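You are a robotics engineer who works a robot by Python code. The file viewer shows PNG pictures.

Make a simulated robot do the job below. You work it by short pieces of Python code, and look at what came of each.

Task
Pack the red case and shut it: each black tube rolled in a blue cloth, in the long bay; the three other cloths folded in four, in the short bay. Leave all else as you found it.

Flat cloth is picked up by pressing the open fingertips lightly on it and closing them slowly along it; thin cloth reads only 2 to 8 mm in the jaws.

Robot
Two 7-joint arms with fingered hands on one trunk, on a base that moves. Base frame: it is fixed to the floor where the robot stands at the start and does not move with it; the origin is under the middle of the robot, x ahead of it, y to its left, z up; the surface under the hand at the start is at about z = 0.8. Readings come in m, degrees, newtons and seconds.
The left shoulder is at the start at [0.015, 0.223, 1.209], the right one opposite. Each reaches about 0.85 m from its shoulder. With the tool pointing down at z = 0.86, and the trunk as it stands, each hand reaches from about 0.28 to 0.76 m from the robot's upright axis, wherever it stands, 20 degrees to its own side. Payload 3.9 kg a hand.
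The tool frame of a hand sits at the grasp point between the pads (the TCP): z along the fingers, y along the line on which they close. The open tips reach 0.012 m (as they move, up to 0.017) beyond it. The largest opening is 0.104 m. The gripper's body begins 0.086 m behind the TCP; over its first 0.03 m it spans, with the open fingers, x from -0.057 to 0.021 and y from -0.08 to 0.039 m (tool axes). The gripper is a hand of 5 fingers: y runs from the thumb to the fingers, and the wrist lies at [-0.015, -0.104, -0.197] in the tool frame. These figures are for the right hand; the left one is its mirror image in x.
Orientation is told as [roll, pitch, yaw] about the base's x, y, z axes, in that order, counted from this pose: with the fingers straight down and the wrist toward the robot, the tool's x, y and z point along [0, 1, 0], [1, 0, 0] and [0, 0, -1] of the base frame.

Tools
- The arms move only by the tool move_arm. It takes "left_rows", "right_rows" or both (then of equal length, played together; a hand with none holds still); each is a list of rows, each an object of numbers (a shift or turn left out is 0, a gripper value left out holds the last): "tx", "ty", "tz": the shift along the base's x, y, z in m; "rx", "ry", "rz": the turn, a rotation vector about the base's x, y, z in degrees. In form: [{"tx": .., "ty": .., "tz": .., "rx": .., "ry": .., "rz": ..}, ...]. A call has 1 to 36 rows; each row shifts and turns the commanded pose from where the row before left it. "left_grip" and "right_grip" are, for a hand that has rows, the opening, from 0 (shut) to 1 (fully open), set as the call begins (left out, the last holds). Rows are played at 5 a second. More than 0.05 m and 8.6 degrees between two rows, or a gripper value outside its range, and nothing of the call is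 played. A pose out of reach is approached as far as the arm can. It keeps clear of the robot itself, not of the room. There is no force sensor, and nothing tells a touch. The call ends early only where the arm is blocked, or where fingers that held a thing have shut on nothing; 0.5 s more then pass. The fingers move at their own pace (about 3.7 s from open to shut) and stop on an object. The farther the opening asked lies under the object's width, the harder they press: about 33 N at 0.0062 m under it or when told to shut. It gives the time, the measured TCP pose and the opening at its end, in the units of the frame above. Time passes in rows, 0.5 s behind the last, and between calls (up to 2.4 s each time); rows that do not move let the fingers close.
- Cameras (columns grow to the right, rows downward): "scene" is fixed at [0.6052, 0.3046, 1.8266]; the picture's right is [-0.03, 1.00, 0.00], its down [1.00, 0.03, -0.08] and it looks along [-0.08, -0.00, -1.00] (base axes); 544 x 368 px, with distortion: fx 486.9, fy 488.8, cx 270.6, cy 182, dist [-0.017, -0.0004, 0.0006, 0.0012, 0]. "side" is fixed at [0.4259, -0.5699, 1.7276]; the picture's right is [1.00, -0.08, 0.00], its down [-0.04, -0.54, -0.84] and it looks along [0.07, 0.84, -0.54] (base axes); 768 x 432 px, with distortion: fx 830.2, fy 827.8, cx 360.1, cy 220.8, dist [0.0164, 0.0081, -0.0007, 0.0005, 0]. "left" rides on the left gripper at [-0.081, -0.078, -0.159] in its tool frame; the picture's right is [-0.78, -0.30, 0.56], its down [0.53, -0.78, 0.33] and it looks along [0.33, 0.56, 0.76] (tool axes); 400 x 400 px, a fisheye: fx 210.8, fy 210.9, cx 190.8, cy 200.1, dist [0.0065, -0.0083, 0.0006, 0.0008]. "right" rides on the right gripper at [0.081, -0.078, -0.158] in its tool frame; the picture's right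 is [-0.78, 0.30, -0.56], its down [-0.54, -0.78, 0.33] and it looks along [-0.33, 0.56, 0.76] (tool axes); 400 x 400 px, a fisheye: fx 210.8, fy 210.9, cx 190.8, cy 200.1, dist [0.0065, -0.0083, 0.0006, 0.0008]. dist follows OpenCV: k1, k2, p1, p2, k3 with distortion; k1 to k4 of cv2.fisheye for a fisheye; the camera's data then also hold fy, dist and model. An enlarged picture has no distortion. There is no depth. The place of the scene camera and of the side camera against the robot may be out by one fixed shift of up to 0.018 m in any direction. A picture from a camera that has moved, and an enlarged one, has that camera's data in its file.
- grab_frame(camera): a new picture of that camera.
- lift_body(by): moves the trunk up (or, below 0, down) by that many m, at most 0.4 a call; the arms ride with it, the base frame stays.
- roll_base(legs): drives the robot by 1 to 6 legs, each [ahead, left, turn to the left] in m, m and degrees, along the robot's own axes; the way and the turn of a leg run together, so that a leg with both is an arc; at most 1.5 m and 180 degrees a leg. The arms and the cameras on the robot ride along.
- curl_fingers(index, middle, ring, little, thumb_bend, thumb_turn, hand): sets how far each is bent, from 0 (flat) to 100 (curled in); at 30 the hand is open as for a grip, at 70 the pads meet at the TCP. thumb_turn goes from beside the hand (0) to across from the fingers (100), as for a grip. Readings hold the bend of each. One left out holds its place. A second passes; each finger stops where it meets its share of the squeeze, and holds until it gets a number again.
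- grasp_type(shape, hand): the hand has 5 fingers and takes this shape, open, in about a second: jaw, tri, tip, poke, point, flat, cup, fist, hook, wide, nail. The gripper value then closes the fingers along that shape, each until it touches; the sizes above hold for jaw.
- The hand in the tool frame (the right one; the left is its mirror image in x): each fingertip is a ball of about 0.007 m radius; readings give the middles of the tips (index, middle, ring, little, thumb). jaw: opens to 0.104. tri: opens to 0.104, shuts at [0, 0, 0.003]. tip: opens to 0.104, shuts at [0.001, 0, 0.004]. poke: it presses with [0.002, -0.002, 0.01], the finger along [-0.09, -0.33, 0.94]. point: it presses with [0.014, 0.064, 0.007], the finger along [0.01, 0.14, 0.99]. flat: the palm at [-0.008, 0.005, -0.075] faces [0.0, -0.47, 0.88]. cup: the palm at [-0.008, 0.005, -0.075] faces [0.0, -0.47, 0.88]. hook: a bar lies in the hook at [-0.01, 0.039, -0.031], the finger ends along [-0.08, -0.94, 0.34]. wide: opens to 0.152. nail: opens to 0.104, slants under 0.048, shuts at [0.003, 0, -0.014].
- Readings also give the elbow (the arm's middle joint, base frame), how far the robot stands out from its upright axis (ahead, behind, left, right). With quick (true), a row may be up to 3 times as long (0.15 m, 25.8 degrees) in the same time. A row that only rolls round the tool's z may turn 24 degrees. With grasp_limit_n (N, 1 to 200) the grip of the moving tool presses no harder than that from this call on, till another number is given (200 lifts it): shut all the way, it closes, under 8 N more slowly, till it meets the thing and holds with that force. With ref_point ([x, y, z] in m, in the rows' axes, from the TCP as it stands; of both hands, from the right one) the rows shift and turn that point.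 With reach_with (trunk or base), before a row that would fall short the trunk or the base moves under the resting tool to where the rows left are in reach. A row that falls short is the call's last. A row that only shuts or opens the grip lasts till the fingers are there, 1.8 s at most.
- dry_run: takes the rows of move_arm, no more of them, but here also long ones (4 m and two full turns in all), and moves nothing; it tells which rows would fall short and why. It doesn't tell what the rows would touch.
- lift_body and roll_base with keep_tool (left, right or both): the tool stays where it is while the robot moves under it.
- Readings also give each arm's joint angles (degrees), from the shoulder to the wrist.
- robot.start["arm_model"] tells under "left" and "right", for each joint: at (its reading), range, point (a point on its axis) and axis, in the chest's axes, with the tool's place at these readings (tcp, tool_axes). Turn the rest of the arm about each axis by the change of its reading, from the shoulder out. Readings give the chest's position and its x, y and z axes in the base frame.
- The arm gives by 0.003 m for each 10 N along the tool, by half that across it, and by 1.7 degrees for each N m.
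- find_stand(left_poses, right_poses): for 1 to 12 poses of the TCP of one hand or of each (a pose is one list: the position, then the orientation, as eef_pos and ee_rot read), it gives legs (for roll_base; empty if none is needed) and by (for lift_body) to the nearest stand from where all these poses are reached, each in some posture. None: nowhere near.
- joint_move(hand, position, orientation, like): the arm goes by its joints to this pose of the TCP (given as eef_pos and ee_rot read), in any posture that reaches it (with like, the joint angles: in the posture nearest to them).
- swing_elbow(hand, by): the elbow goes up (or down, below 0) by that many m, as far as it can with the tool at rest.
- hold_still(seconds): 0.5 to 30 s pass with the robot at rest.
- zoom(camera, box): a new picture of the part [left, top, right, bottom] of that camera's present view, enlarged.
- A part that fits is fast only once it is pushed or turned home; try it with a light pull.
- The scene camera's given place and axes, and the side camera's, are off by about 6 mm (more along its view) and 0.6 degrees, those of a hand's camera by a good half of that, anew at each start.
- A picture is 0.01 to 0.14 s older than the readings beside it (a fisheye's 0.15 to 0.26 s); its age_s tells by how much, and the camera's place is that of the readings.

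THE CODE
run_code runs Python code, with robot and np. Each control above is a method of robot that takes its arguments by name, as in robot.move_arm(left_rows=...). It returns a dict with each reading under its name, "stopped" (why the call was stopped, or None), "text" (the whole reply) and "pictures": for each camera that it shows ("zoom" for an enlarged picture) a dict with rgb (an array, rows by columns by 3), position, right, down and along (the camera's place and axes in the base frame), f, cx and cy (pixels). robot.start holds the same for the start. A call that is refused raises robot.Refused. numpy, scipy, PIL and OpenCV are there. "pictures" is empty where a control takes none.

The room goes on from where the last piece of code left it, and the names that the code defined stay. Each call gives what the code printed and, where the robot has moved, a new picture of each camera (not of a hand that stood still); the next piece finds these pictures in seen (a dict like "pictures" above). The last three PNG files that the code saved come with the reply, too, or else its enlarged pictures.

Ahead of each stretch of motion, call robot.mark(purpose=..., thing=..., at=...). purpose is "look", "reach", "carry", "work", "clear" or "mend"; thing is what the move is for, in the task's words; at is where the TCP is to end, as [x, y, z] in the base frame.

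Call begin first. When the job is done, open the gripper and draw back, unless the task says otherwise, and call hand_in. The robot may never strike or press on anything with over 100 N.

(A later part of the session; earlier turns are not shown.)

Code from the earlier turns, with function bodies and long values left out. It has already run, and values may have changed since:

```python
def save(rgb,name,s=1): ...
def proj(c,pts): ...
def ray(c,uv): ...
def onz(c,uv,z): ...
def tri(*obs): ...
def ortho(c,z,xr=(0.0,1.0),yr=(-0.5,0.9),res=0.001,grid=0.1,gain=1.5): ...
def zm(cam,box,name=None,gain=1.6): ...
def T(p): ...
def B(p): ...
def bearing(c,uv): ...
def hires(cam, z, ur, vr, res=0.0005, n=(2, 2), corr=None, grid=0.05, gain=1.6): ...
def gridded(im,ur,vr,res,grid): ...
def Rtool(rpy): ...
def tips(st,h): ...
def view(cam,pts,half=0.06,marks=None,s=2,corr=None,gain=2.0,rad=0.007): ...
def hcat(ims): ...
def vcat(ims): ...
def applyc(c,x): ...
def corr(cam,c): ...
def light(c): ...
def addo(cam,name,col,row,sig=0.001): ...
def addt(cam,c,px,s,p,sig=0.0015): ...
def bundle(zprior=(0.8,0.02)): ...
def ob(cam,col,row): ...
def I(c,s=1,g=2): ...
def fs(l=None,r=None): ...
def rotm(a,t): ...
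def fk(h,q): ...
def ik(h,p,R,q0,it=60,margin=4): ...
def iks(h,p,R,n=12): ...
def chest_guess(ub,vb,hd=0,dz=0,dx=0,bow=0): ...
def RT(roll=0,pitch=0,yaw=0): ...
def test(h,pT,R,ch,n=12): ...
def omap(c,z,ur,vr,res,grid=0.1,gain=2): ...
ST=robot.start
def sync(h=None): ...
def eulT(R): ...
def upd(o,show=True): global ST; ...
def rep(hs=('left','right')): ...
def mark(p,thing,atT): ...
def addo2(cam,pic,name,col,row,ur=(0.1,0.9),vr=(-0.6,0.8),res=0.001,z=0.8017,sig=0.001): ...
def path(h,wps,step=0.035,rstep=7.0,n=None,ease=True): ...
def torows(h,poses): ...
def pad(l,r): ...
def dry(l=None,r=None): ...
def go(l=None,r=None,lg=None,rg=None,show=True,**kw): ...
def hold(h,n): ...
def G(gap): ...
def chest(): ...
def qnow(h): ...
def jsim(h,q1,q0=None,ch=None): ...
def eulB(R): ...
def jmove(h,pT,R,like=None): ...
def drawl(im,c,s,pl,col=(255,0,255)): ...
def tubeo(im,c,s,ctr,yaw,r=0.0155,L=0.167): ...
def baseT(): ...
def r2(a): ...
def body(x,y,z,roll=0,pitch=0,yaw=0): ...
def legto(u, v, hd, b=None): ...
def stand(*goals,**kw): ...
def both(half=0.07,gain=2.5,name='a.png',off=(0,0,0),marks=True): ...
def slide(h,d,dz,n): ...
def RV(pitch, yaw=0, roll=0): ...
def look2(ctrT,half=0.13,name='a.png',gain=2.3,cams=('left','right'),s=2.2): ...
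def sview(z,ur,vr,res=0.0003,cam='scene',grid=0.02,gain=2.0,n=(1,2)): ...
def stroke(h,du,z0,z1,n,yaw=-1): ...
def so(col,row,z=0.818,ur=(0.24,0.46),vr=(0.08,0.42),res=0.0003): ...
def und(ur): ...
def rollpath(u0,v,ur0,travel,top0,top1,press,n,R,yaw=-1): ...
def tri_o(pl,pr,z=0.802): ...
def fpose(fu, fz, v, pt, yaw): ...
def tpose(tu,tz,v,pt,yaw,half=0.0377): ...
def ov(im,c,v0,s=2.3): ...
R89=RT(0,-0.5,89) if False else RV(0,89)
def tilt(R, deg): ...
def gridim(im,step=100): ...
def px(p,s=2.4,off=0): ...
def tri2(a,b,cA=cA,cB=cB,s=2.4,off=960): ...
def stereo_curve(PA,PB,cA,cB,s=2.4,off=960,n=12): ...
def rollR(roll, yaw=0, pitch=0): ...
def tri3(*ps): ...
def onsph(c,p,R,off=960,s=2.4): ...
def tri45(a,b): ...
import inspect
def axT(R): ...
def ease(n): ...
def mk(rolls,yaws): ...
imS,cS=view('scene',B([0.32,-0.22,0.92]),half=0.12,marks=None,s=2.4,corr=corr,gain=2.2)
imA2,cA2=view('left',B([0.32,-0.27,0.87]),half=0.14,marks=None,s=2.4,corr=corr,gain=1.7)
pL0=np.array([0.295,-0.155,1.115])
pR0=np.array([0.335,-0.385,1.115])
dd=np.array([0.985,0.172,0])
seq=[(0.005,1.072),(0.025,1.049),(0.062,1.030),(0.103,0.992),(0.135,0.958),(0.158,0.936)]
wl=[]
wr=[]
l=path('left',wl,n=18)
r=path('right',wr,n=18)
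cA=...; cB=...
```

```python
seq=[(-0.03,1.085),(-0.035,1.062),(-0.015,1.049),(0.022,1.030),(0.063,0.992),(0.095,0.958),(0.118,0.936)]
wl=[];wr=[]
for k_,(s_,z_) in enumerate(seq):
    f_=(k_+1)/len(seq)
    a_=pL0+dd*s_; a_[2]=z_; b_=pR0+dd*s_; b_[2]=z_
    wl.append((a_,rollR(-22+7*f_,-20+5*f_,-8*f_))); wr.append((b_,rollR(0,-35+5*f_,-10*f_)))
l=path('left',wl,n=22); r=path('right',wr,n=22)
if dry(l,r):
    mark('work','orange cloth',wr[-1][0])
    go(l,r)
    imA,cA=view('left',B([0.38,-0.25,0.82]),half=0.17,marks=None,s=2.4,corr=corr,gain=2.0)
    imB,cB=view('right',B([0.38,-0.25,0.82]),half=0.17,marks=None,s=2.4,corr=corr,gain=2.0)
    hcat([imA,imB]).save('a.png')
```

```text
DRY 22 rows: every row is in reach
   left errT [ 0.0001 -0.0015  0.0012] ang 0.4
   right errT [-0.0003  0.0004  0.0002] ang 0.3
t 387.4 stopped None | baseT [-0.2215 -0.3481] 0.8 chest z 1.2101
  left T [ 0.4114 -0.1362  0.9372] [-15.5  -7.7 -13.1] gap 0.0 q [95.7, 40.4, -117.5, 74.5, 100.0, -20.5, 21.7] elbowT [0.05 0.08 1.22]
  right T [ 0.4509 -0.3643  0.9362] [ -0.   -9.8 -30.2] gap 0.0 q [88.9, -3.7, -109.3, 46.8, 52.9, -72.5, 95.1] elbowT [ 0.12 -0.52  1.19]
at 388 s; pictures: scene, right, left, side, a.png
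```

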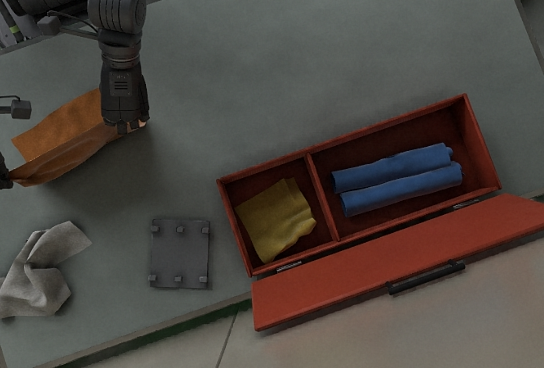

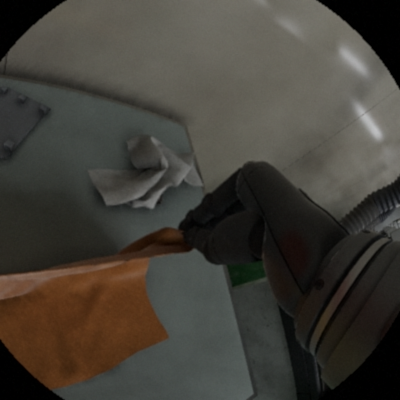

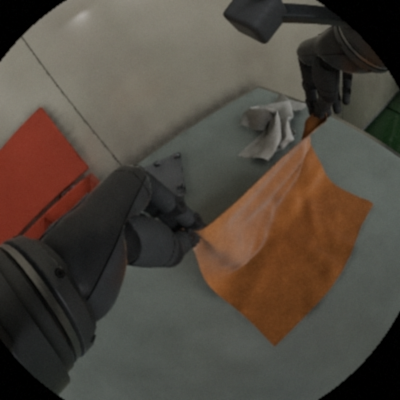

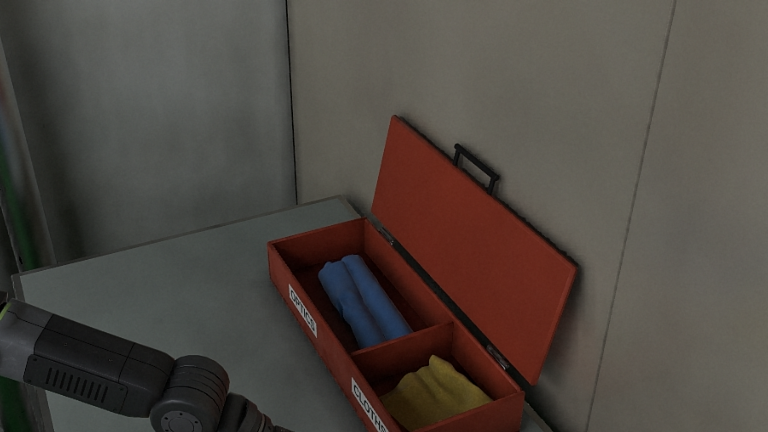

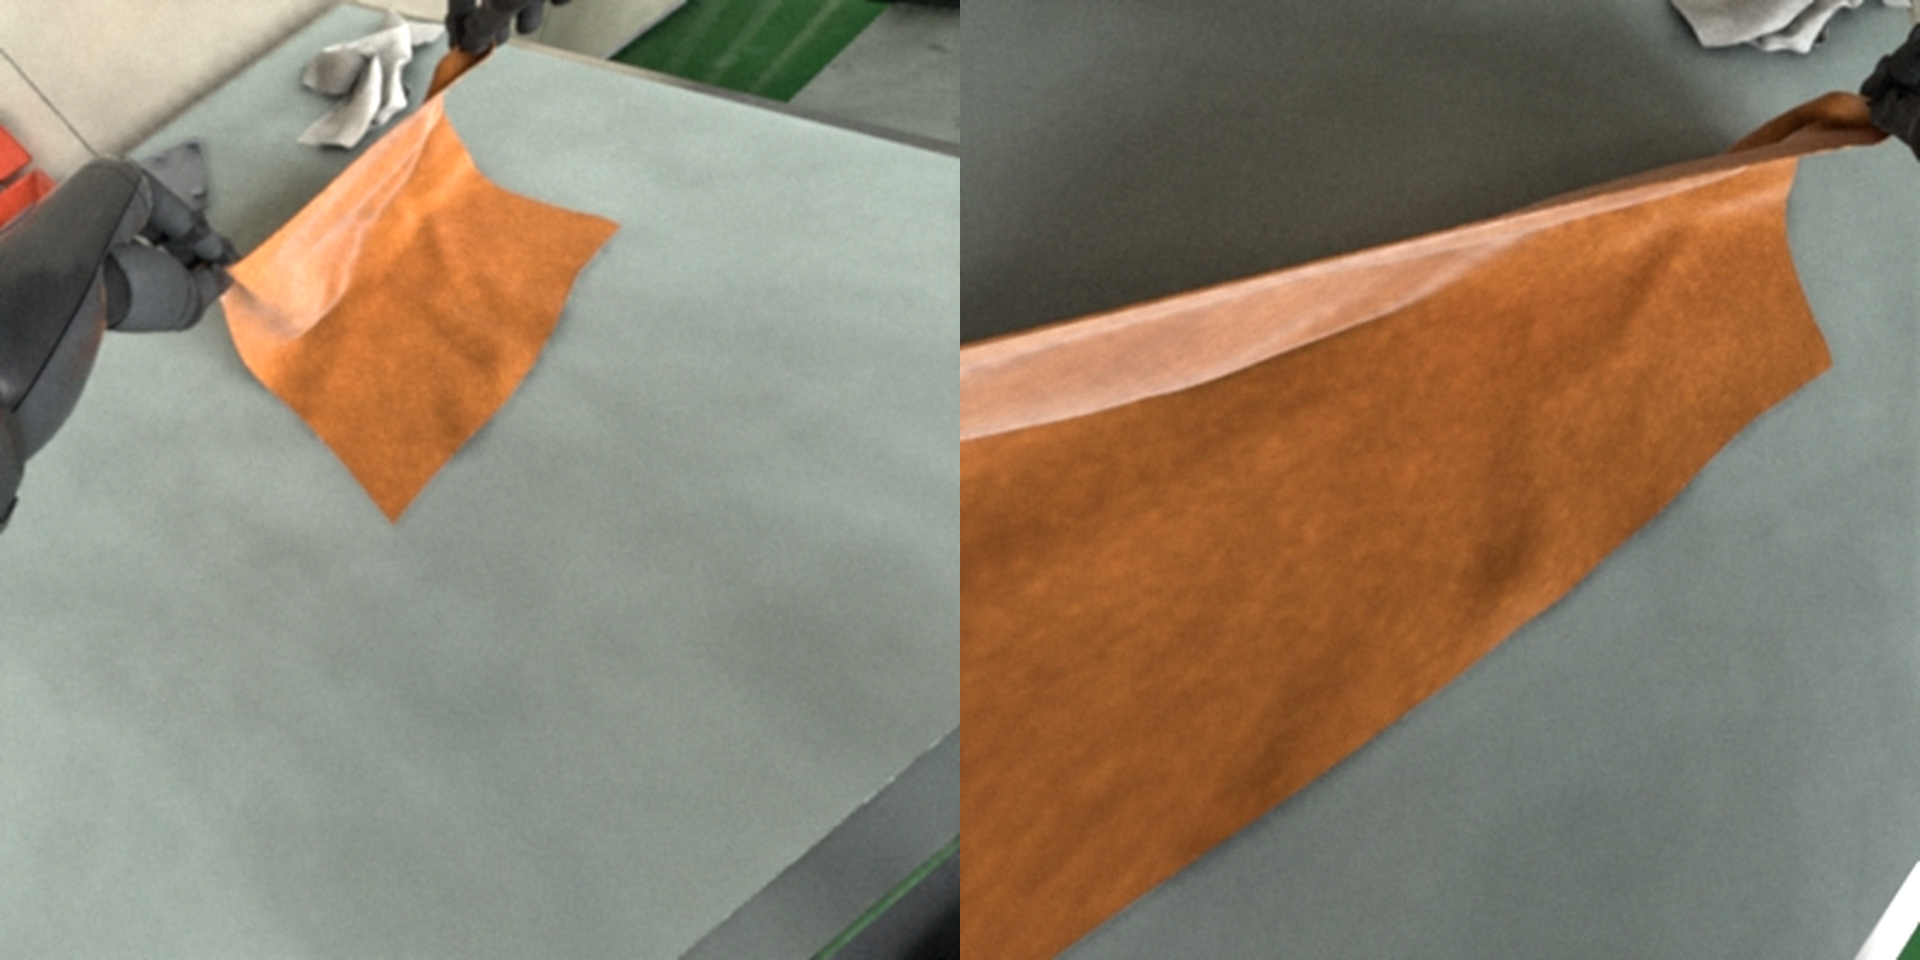

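```python
for p in [(393,523),(470,440),(540,358),(580,272),(620,224),(500,188),(330,445),(245,365)]:
    print(p,np.round(T(onz(cA,px(p),0.803))[0],4))
print('C2',tri2((620,224),(1832,366),cA,cB))
print(np.round(T(onz(cB,px((1832,366),2.4,960),0.803))[0],4))
```

```text
(393, 523) [ 0.2884 -0.1337  0.803 ]
(470, 440) [ 0.297  -0.2031  0.803 ]
(540, 358) [ 0.3079 -0.2744  0.803 ]
(580, 272) [ 0.3316 -0.343   0.803 ]
(620, 224) [ 0.3401 -0.393   0.803 ]
(500, 188) [ 0.4118 -0.3722  0.803 ]
(330, 445) [ 0.338  -0.1272  0.803 ]
(245, 365) [ 0.4184 -0.1031  0.803 ]
C2 (array([ 0.3397, -0.3927,  0.804 ]), [0.0005, 0.0005])
[ 0.3392 -0.3938  0.803 ]
at 388 s; pictures: none, as the robot has not moved
```

```python
sync()
dd=np.array([0.980,0.196,0])
fL=np.array([0.309,-0.143,0]); fR=np.array([0.3535,-0.374,0])
seq=[(0.083,0.905),(0.048,0.875),(0.016,0.845),(0.0,0.824)]
wl=[];wr=[]
for k_,(s_,z_) in enumerate(seq):
    f_=(k_+1)/len(seq)
    a_=fL+dd*s_; a_[2]=z_; b_=fR+dd*s_; b_[2]=z_
    a_[1]-=0.008*(1-f_); b_[1]-=0.007*(1-f_)
    wl.append((a_,rollR(-15+7*f_,-15,-8-8*f_))); wr.append((b_,rollR(0,-30-3*f_,-10-4*f_)))
l=path('left',wl,n=14); r=path('right',wr,n=14)
if dry(l,r):
    mark('work','orange cloth',wr[-1][0])
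    go(l,r)
    imA,cA=view('left',B([0.36,-0.22,0.81]),half=0.13,marks=None,s=2.4,corr=corr,gain=2.0)
    imB,cB=view('right',B([0.37,-0.31,0.81]),half=0.13,marks=None,s=2.4,corr=corr,gain=2.0)
    hcat([imA,imB]).save('a.png')
    sview(0.806,(0.25,0.52),(-0.42,-0.07),res=0.0003).save('b.png')
```

```text
DRY 14 rows: every row is in reach
   left errT [ 0.0005 -0.0008  0.0006] ang 0.3
   right errT [-0.0004  0.0013  0.0012] ang 0.5
t 392.9 stopped None | baseT [-0.2215 -0.3481] 0.8 chest z 1.2112
  left T [ 0.3095 -0.1438  0.8246] [ -8.3 -16.1 -12.8] gap 0.0 q [61.5, 52.4, -92.2, 97.6, 13.8, -28.1, 77.6] elbowT [-0.03  0.13  1.1 ]
  right T [ 0.3531 -0.3727  0.8252] [  0.3 -13.9 -32.7] gap 0.0 q [76.1, 2.9, -110.1, 69.1, 33.4, -84.6, 117.8] elbowT [ 0.11 -0.56  1.12]
at 395 s; pictures: scene, right, left, side, a.png, b.png
```

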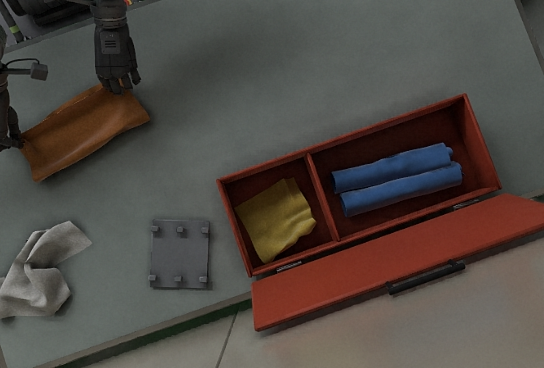

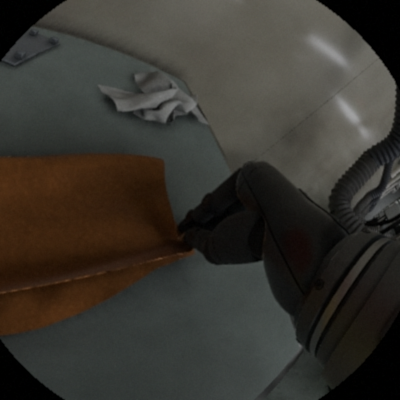

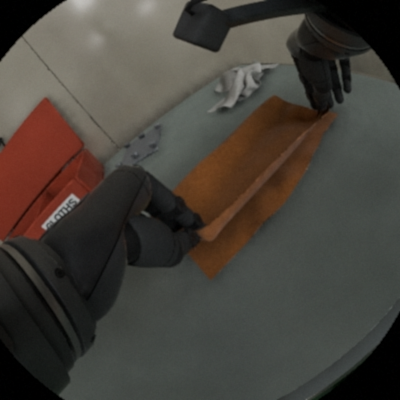

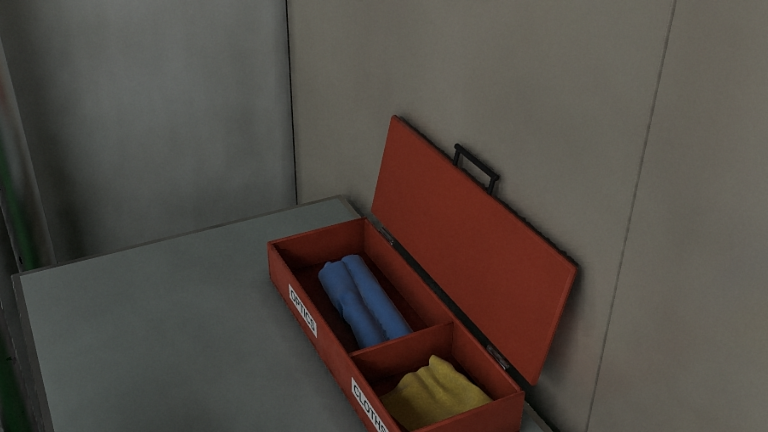

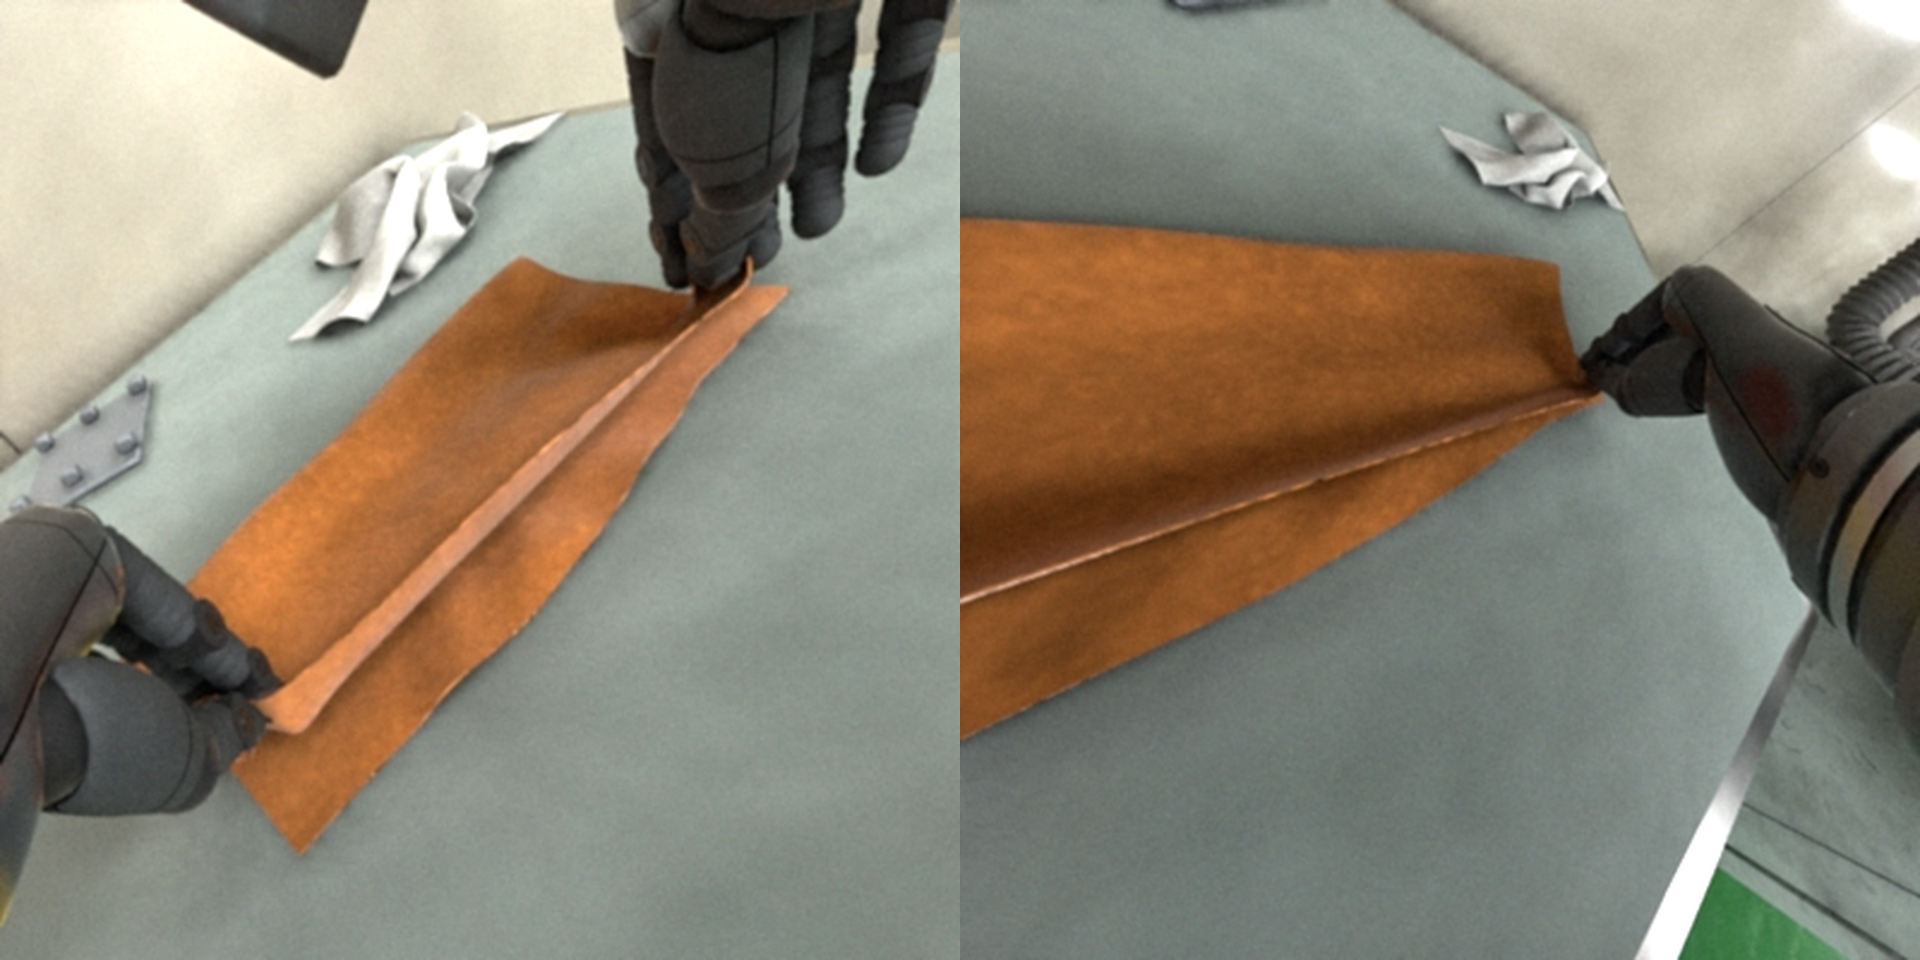

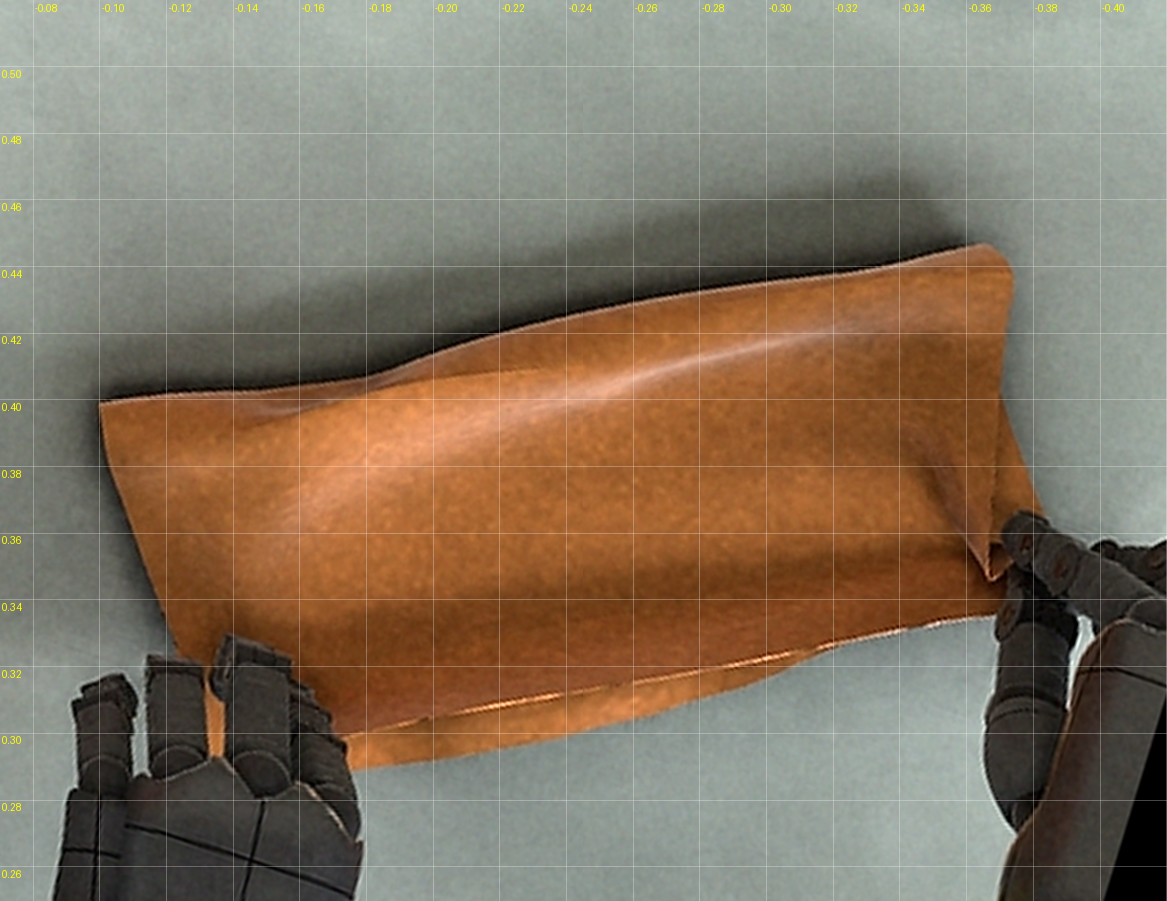

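```python
for p in [(302,855),(445,700),(628,495),(700,380),(788,288)]:
    print(p,np.round(T(onz(cA,px(p),0.803))[0],4))
print(stereo_curve([(310,725),(330,670),(460,530),(600,400),(700,325),(748,283)],[(960,603),(1160,542),(1360,468),(1500,422),(1598,393)],cA,cB,n=8))
```

```text
(302, 855) [ 0.2767 -0.1337  0.803 ]
(445, 700) [ 0.2897 -0.1967  0.803 ]
(628, 495) [ 0.31   -0.2871  0.803 ]
(700, 380) [ 0.3312 -0.34    0.803 ]
(788, 288) [ 0.3407 -0.3894  0.803 ]
[[ 0.321  -0.1663  0.7865  0.0228]
 [ 0.3149 -0.1866  0.8185  0.0048]
 [ 0.3152 -0.2124  0.8271  0.    ]
 [ 0.3213 -0.2416  0.8271  0.0002]
 [ 0.327  -0.2723  0.8254  0.0006]
 [ 0.333  -0.3052  0.823   0.    ]
 [ 0.3394 -0.342   0.8165  0.0012]
 [ 0.3446 -0.377   0.8134  0.0008]]
at 395 s; pictures: none, as the robot has not moved
```

```python
sync()
RLf=rollR(-8,-15,-16); RRf=rollR(0,-33,-14)
a_=np.array([0.300,-0.145,0.823]); b_=np.array([0.351,-0.376,0.823])
go(path('left',[(a_,RLf)],n=2),path('right',[(b_,RRf)],n=2),show=False)
mark('clear','orange cloth',b_+[0,-0.02,0.08])
go(hold('left',4),hold('right',4),lg=G(0.028),rg=G(0.028),show=False)
l=path('left',[(a_+[-0.008,0.006,0.02],RLf),(a_+[-0.03,0.03,0.085],rollR(-8,-15,-12))],n=6)
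r=path('right',[(b_+[-0.004,-0.006,0.02],RRf),(b_+[-0.02,-0.035,0.085],rollR(0,-22,-10))],n=6)
go(l,r)
imA,cA=view('left',B([0.36,-0.22,0.81]),half=0.15,marks=None,s=2.4,corr=corr,gain=2.0)
imB,cB=view('right',B([0.37,-0.28,0.81]),half=0.15,marks=None,s=2.4,corr=corr,gain=2.0)
hcat([imA,imB]).save('a.png')
sview(0.806,(0.25,0.52),(-0.42,-0.07),res=0.0003).save('b.png')
```

```text
left errT [-0.0001  0.0012 -0.0015] ang 0.3
   right errT [ 0.0006 -0.0036 -0.0011] ang 1.0
t 402.3 stopped None | baseT [-0.2215 -0.3481] 0.8 chest z 1.211
  left T [ 0.2699 -0.1138  0.9065] [ -8.1 -11.7 -13.1] gap 0.0286 q [77.5, 63.9, -99.2, 112.2, 35.6, -33.8, 65.0] elbowT [-0.06  0.17  1.17]
  right T [ 0.3316 -0.4146  0.9069] [ -0.7 -10.5 -22.3] gap 0.0279 q [86.6, 18.6, -107.4, 93.0, 37.8, -84.5, 109.3] elbowT [ 0.11 -0.65  1.18]
at 402 s; pictures: scene, right, left, side, a.png, b.png
```

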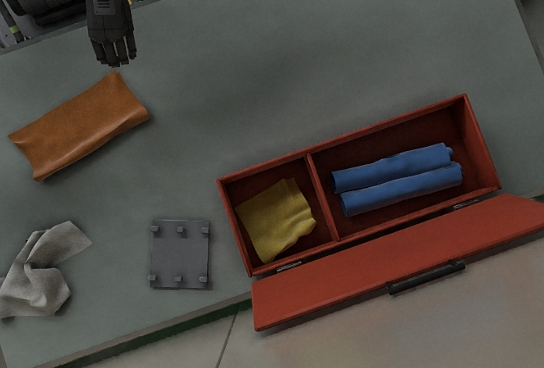

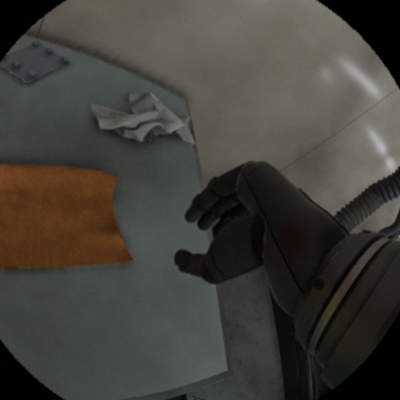

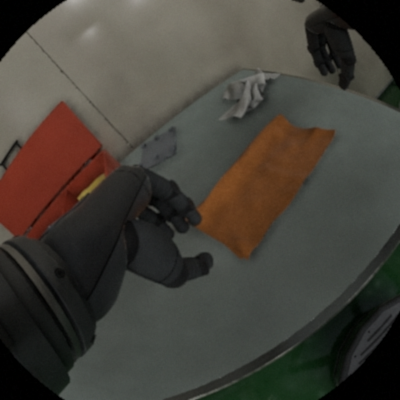

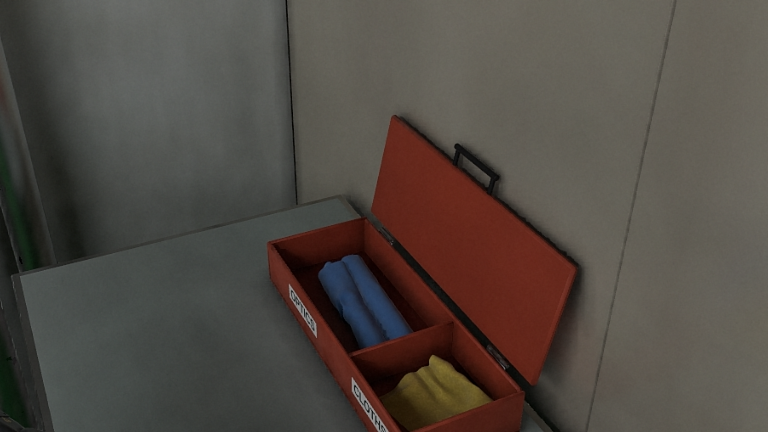

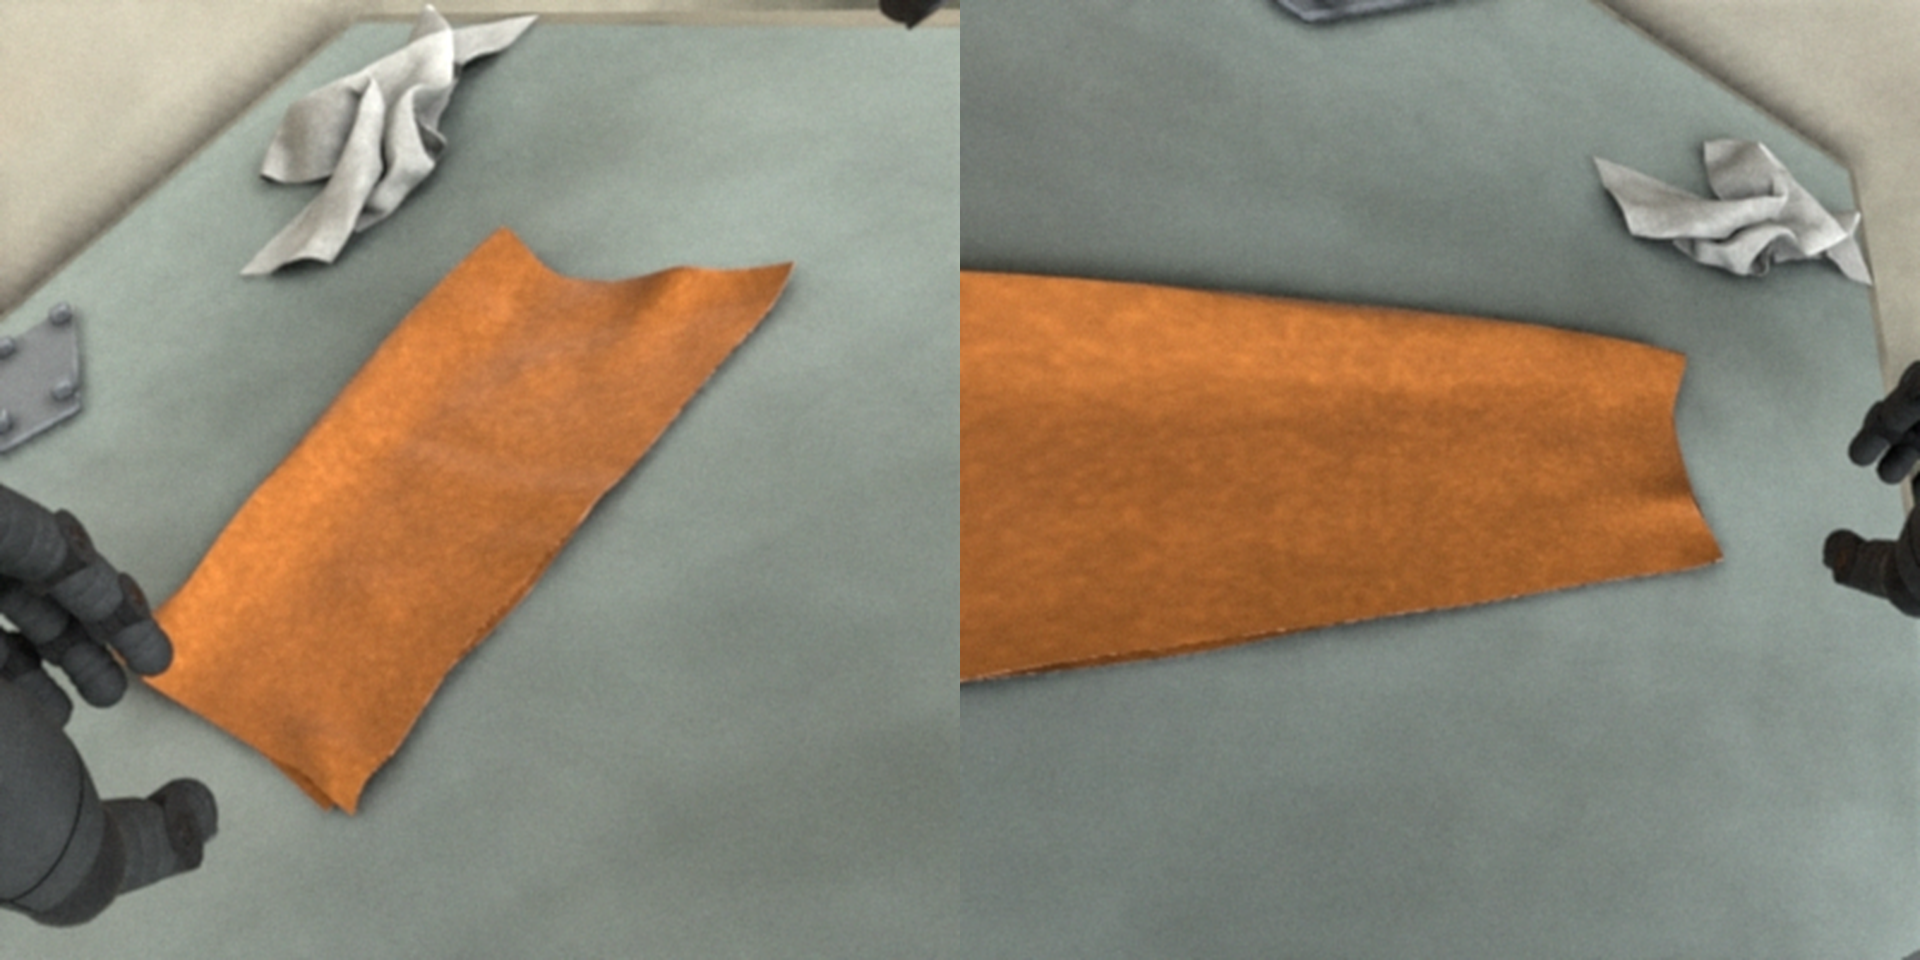

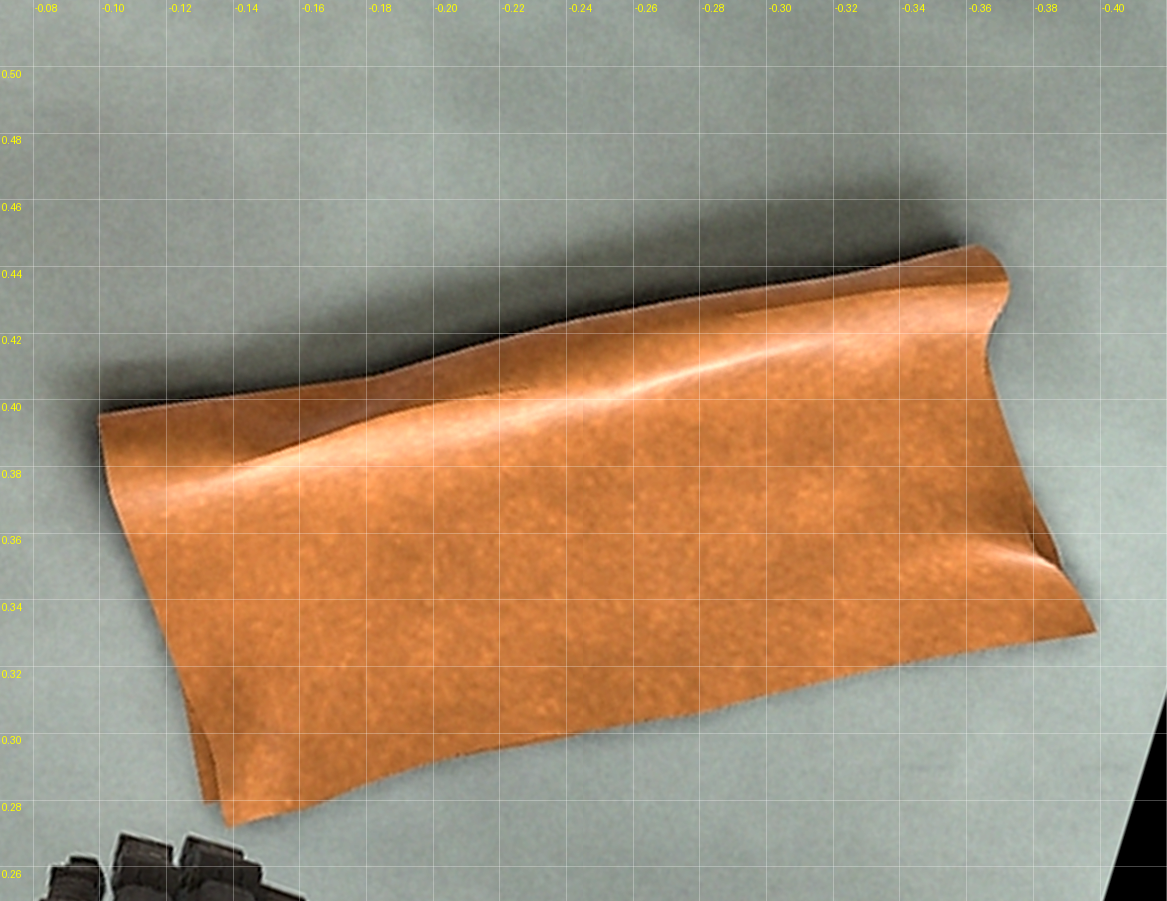

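```python
for stn in [(-0.012,-0.15,-10),(-0.012,-0.13,-14)]:
    ch=chest_guess(*stn)
    print('STAND',stn)
    for nm,h,p,R in [('pinch','left',(0.368,-0.246,0.8116),RT(0,0,-78)),('lift','left',(0.40,-0.2,1.03),RT(0,0,-70)),('over','left',(0.607,0.09,1.03),RT(0,0,0)),('lay','left',(0.704,0.09,0.84),RV(-10,0)),('end','left',(0.722,0.095,0.835),RV(-20,0)),('white','right',(0.60,-0.31,0.815),RV(-10,0)),('white2','right',(0.60,-0.31,0.815),RV(-10,40))]:
        s_=test(h,np.array(p),R,ch,n=8)
        print(nm,len(s_),sorted(s_,key=lambda a:-a[1][2])[:2])
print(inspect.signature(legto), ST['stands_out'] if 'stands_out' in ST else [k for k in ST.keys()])
```

```text
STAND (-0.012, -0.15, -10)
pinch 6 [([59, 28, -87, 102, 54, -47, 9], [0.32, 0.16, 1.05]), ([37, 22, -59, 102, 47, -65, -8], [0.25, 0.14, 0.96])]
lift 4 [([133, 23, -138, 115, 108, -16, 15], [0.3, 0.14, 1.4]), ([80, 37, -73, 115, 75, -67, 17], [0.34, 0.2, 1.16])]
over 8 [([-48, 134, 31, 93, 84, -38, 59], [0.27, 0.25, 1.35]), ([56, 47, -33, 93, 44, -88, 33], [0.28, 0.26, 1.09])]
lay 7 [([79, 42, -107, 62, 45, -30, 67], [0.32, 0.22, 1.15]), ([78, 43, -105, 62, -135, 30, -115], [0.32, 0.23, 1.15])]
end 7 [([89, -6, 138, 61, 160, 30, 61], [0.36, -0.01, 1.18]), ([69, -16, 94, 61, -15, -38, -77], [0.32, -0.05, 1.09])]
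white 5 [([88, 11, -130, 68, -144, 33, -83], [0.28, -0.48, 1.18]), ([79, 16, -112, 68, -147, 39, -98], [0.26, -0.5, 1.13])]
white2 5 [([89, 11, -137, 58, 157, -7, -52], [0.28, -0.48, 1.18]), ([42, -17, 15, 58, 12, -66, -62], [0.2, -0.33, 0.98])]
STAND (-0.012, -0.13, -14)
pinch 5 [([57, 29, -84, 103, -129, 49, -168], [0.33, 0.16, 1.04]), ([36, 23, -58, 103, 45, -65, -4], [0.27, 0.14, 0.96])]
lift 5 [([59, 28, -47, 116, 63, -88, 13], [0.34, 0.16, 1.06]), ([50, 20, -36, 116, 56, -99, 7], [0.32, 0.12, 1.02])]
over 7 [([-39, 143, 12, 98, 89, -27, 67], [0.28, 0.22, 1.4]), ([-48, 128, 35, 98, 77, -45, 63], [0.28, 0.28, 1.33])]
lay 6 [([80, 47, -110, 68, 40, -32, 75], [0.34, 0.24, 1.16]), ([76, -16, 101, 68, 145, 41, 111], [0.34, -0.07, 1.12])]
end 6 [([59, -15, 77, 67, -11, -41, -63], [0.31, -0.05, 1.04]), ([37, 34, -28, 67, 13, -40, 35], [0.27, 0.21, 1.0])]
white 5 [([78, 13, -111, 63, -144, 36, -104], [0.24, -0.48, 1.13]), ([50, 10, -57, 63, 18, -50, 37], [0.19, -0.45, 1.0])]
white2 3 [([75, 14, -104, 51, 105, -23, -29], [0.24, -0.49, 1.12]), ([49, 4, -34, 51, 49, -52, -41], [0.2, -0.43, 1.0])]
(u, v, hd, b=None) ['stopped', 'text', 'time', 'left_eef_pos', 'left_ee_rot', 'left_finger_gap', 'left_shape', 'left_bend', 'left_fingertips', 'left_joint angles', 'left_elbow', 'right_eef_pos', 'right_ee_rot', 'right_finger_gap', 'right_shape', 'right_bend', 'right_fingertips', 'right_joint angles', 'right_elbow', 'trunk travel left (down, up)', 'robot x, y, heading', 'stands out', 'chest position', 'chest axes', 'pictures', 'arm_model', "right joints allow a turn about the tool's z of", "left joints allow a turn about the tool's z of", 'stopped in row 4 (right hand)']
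at 402 s; pictures: none, as the robot has not moved
```

```python
sync()
bl=body(0.391,-0.029,0.94,0,0,-68); br=body(0.52,-0.27,0.98,0,0,0)
print(bl[0],br[0])
l=path('left',[bl],n=12); r=path('right',[br],n=12)
if dry(l,r):
    mark('reach','orange cloth',[0.368,-0.246,0.8116])
    go(l,r,lg=G(0.08),rg=G(0.04))
    stand((-0.012,-0.15,-10))
    rep()
```

```text
[np.float64(0.16982116031869943), np.float64(-0.3716055028605592), 0.94] [np.float64(0.3021734713776337), np.float64(-0.6107808898830518), 0.98]
DRY 12 rows: every row is in reach
   left errT [-0.0005 -0.0004 -0.0006] ang 0.3
   right errT [ 0.0004  0.0002 -0.0003] ang 0.4
t 406.1 stopped None | baseT [-0.2215 -0.3481] 0.8 chest z 1.2116
  left T [ 0.1693 -0.372   0.9394] [  0.1   0.3 -67.3] gap 0.0809 q [95.8, 26.8, -109.3, 111.3, 72.1, -37.8, 25.2] elbowT [0.09 0.01 1.23]
  right T [ 0.3026 -0.6106  0.9797] [0.4 0.  0.8] gap 0.0388 q [101.2, 58.8, -109.2, 107.2, 59.8, -55.8, 60.7] elbowT [-0.02 -0.84  1.24]
t 408.5 stopped None | baseT [-0.0231 -0.1472] -9.9 chest z 1.2117
  left T [ 0.3615 -0.2443  0.9397] [  0.1   0.3 -78. ] gap 0.0809 q [95.8, 26.8, -109.3, 111.1, 72.3, -37.8, 25.0] elbowT [0.35 0.15 1.23]
  right T [ 0.4469 -0.503   0.9794] [ 0.3  0.3 -9.9] gap 0.0388 q [101.2, 58.6, -109.1, 107.1, 60.1, -56.1, 60.5] elbowT [ 0.09 -0.66  1.24]
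t 408.5 stopped None | baseT [-0.0231 -0.1472] -9.9 chest z 1.2117
  left T [ 0.3615 -0.2443  0.9397] [  0.1   0.3 -78. ] gap 0.0809 q [95.8, 26.8, -109.3, 111.1, 72.3, -37.8, 25.0] elbowT [0.35 0.15 1.23]
  right T [ 0.4469 -0.503   0.9794] [ 0.3  0.3 -9.9] gap 0.0388 q [101.2, 58.6, -109.1, 107.1, 60.1, -56.1, 60.5] elbowT [ 0.09 -0.66  1.24]
at 409 s; pictures: scene, right, left, side
```

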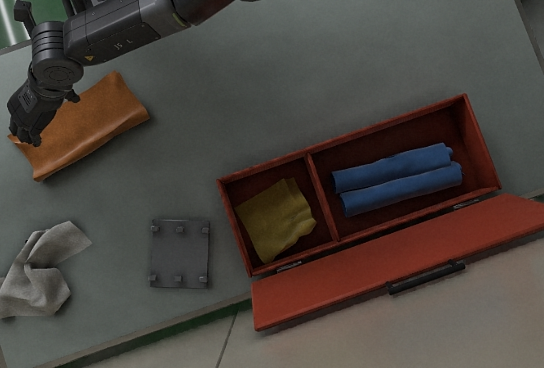

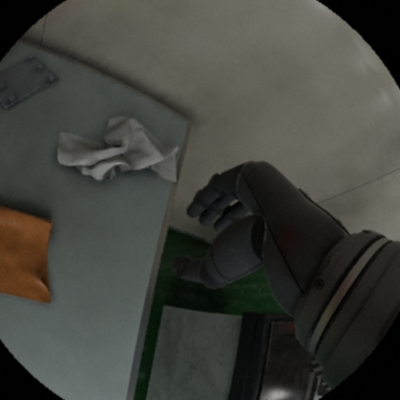

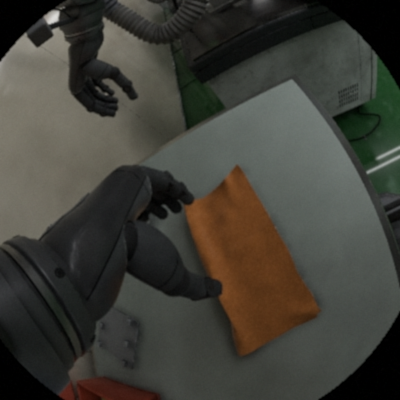

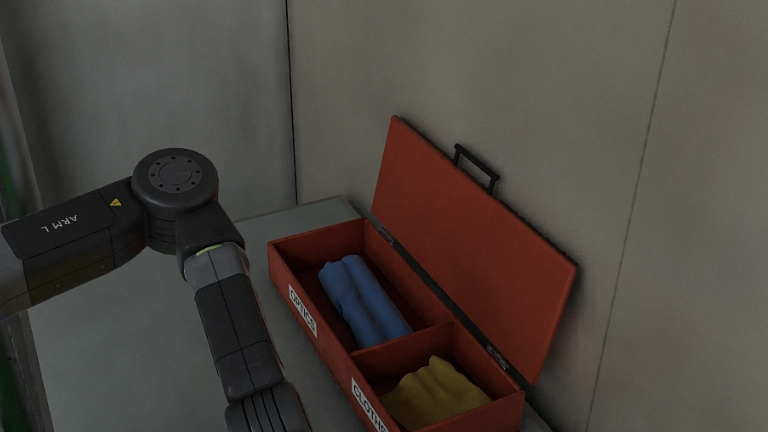

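```python
print(np.round(axT(R89),3), eulT(R89) if callable(eulT) else '')
print([np.round(T(p),4) for p in tips(ST,'left')])
sview(0.806,(0.25,0.48),(-0.42,-0.07),res=0.0003,cam='left').save('a.png')
```

```text
[[-1.     0.017  0.   ]
 [ 0.017  1.     0.   ]
 [ 0.     0.    -1.   ]] [ 0.  0. 89.]
[array([ 0.3655, -0.2915,  0.9354]), array([ 0.3821, -0.2888,  0.9355]), array([ 0.3988, -0.285 ,  0.939 ]), array([ 0.4131, -0.2826,  0.9534]), array([ 0.3508, -0.1974,  0.9369])]
at 409 s; pictures: a.png
```

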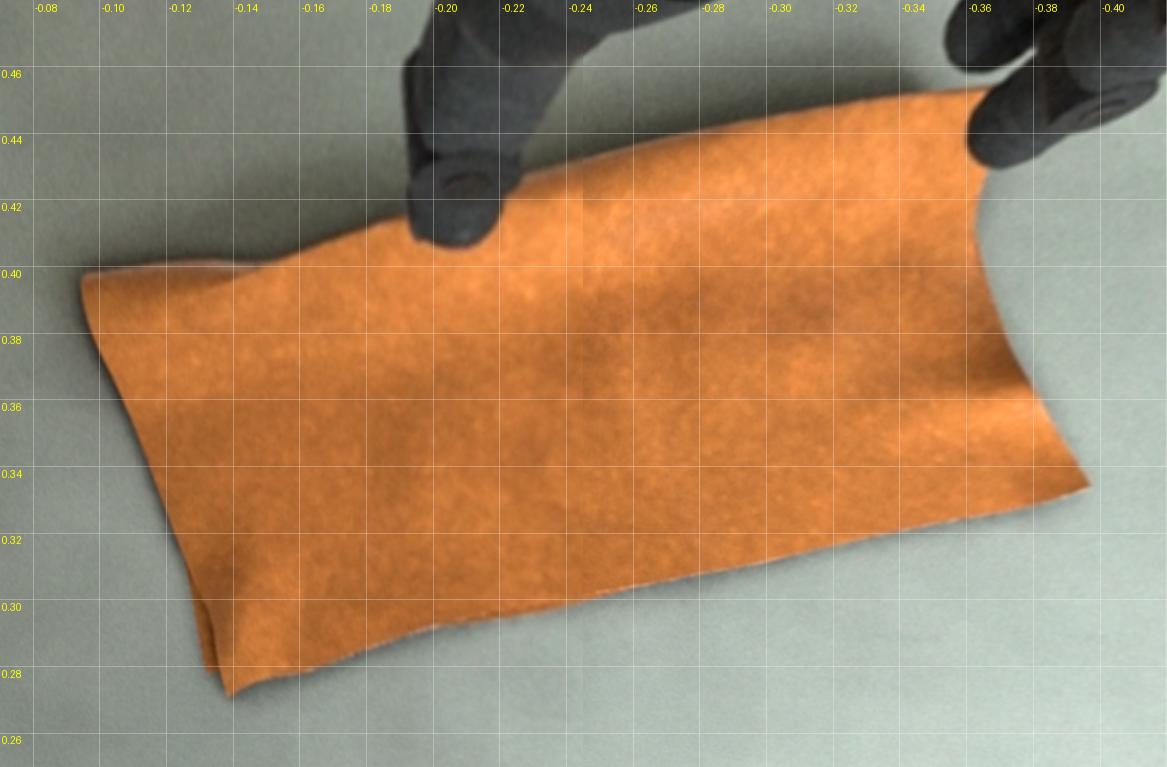

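```python
sync()
Rp=RT(0,0,-76)
pp=np.array([0.364,-0.2475,0.8116])
l=path('left',[(pp+[0,0,0.02],Rp),(pp,Rp)],n=8)
go(l,None)
print([np.round(T(p),4) for p in tips(ST,'left')])
go(hold('left',16),None,lg=0)
print([np.round(T(p),4) for p in tips(ST,'left')])
imA,cA=view('left',B(pp+[0,0,0.01]),half=0.10,marks=None,s=2.4,corr=corr,gain=2.4)
imB,cB=view('right',B(pp+[0,0,0.01]),half=0.12,marks=None,s=2.4,corr=corr,gain=2.4)
hcat([imA,imB]).save('a.png')
sview(0.806,(0.25,0.48),(-0.42,-0.07),res=0.0003).save('b.png')
```

```text
left errT [-0.0009 -0.0005  0.0006] ang 0.4
t 410.6 stopped None | baseT [-0.0231 -0.1473] -9.9 chest z 1.2109
  left T [ 0.3631 -0.248   0.8122] [  0.1  -0.4 -76. ] gap 0.0809 q [79.4, 23.5, -113.2, 101.0, 51.9, -30.9, 31.9] elbowT [0.35 0.13 1.14]
[array([ 0.3688, -0.295 ,  0.8085]), array([ 0.3853, -0.2917,  0.8086]), array([ 0.4018, -0.2873,  0.8121]), array([ 0.416 , -0.2843,  0.8265]), array([ 0.3518, -0.2011,  0.8087])]
   left errT [-0.0007 -0.0006  0.0015] ang 0.2
t 417.2 stopped None | baseT [-0.0231 -0.1473] -9.9 chest z 1.211
  left T [ 0.3633 -0.2481  0.8131] [  0.1  -0.2 -76. ] gap 0.0 q [79.6, 23.4, -113.3, 101.0, 52.3, -31.0, 31.8] elbowT [0.35 0.13 1.14]
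[array([ 0.357 , -0.252 ,  0.8098]), array([ 0.3749, -0.2488,  0.8091]), array([ 0.3907, -0.2413,  0.8122]), array([ 0.4055, -0.24  ,  0.8249]), array([ 0.361 , -0.2373,  0.809 ])]
at 417 s; pictures: scene, left, side, a.png, b.png
```

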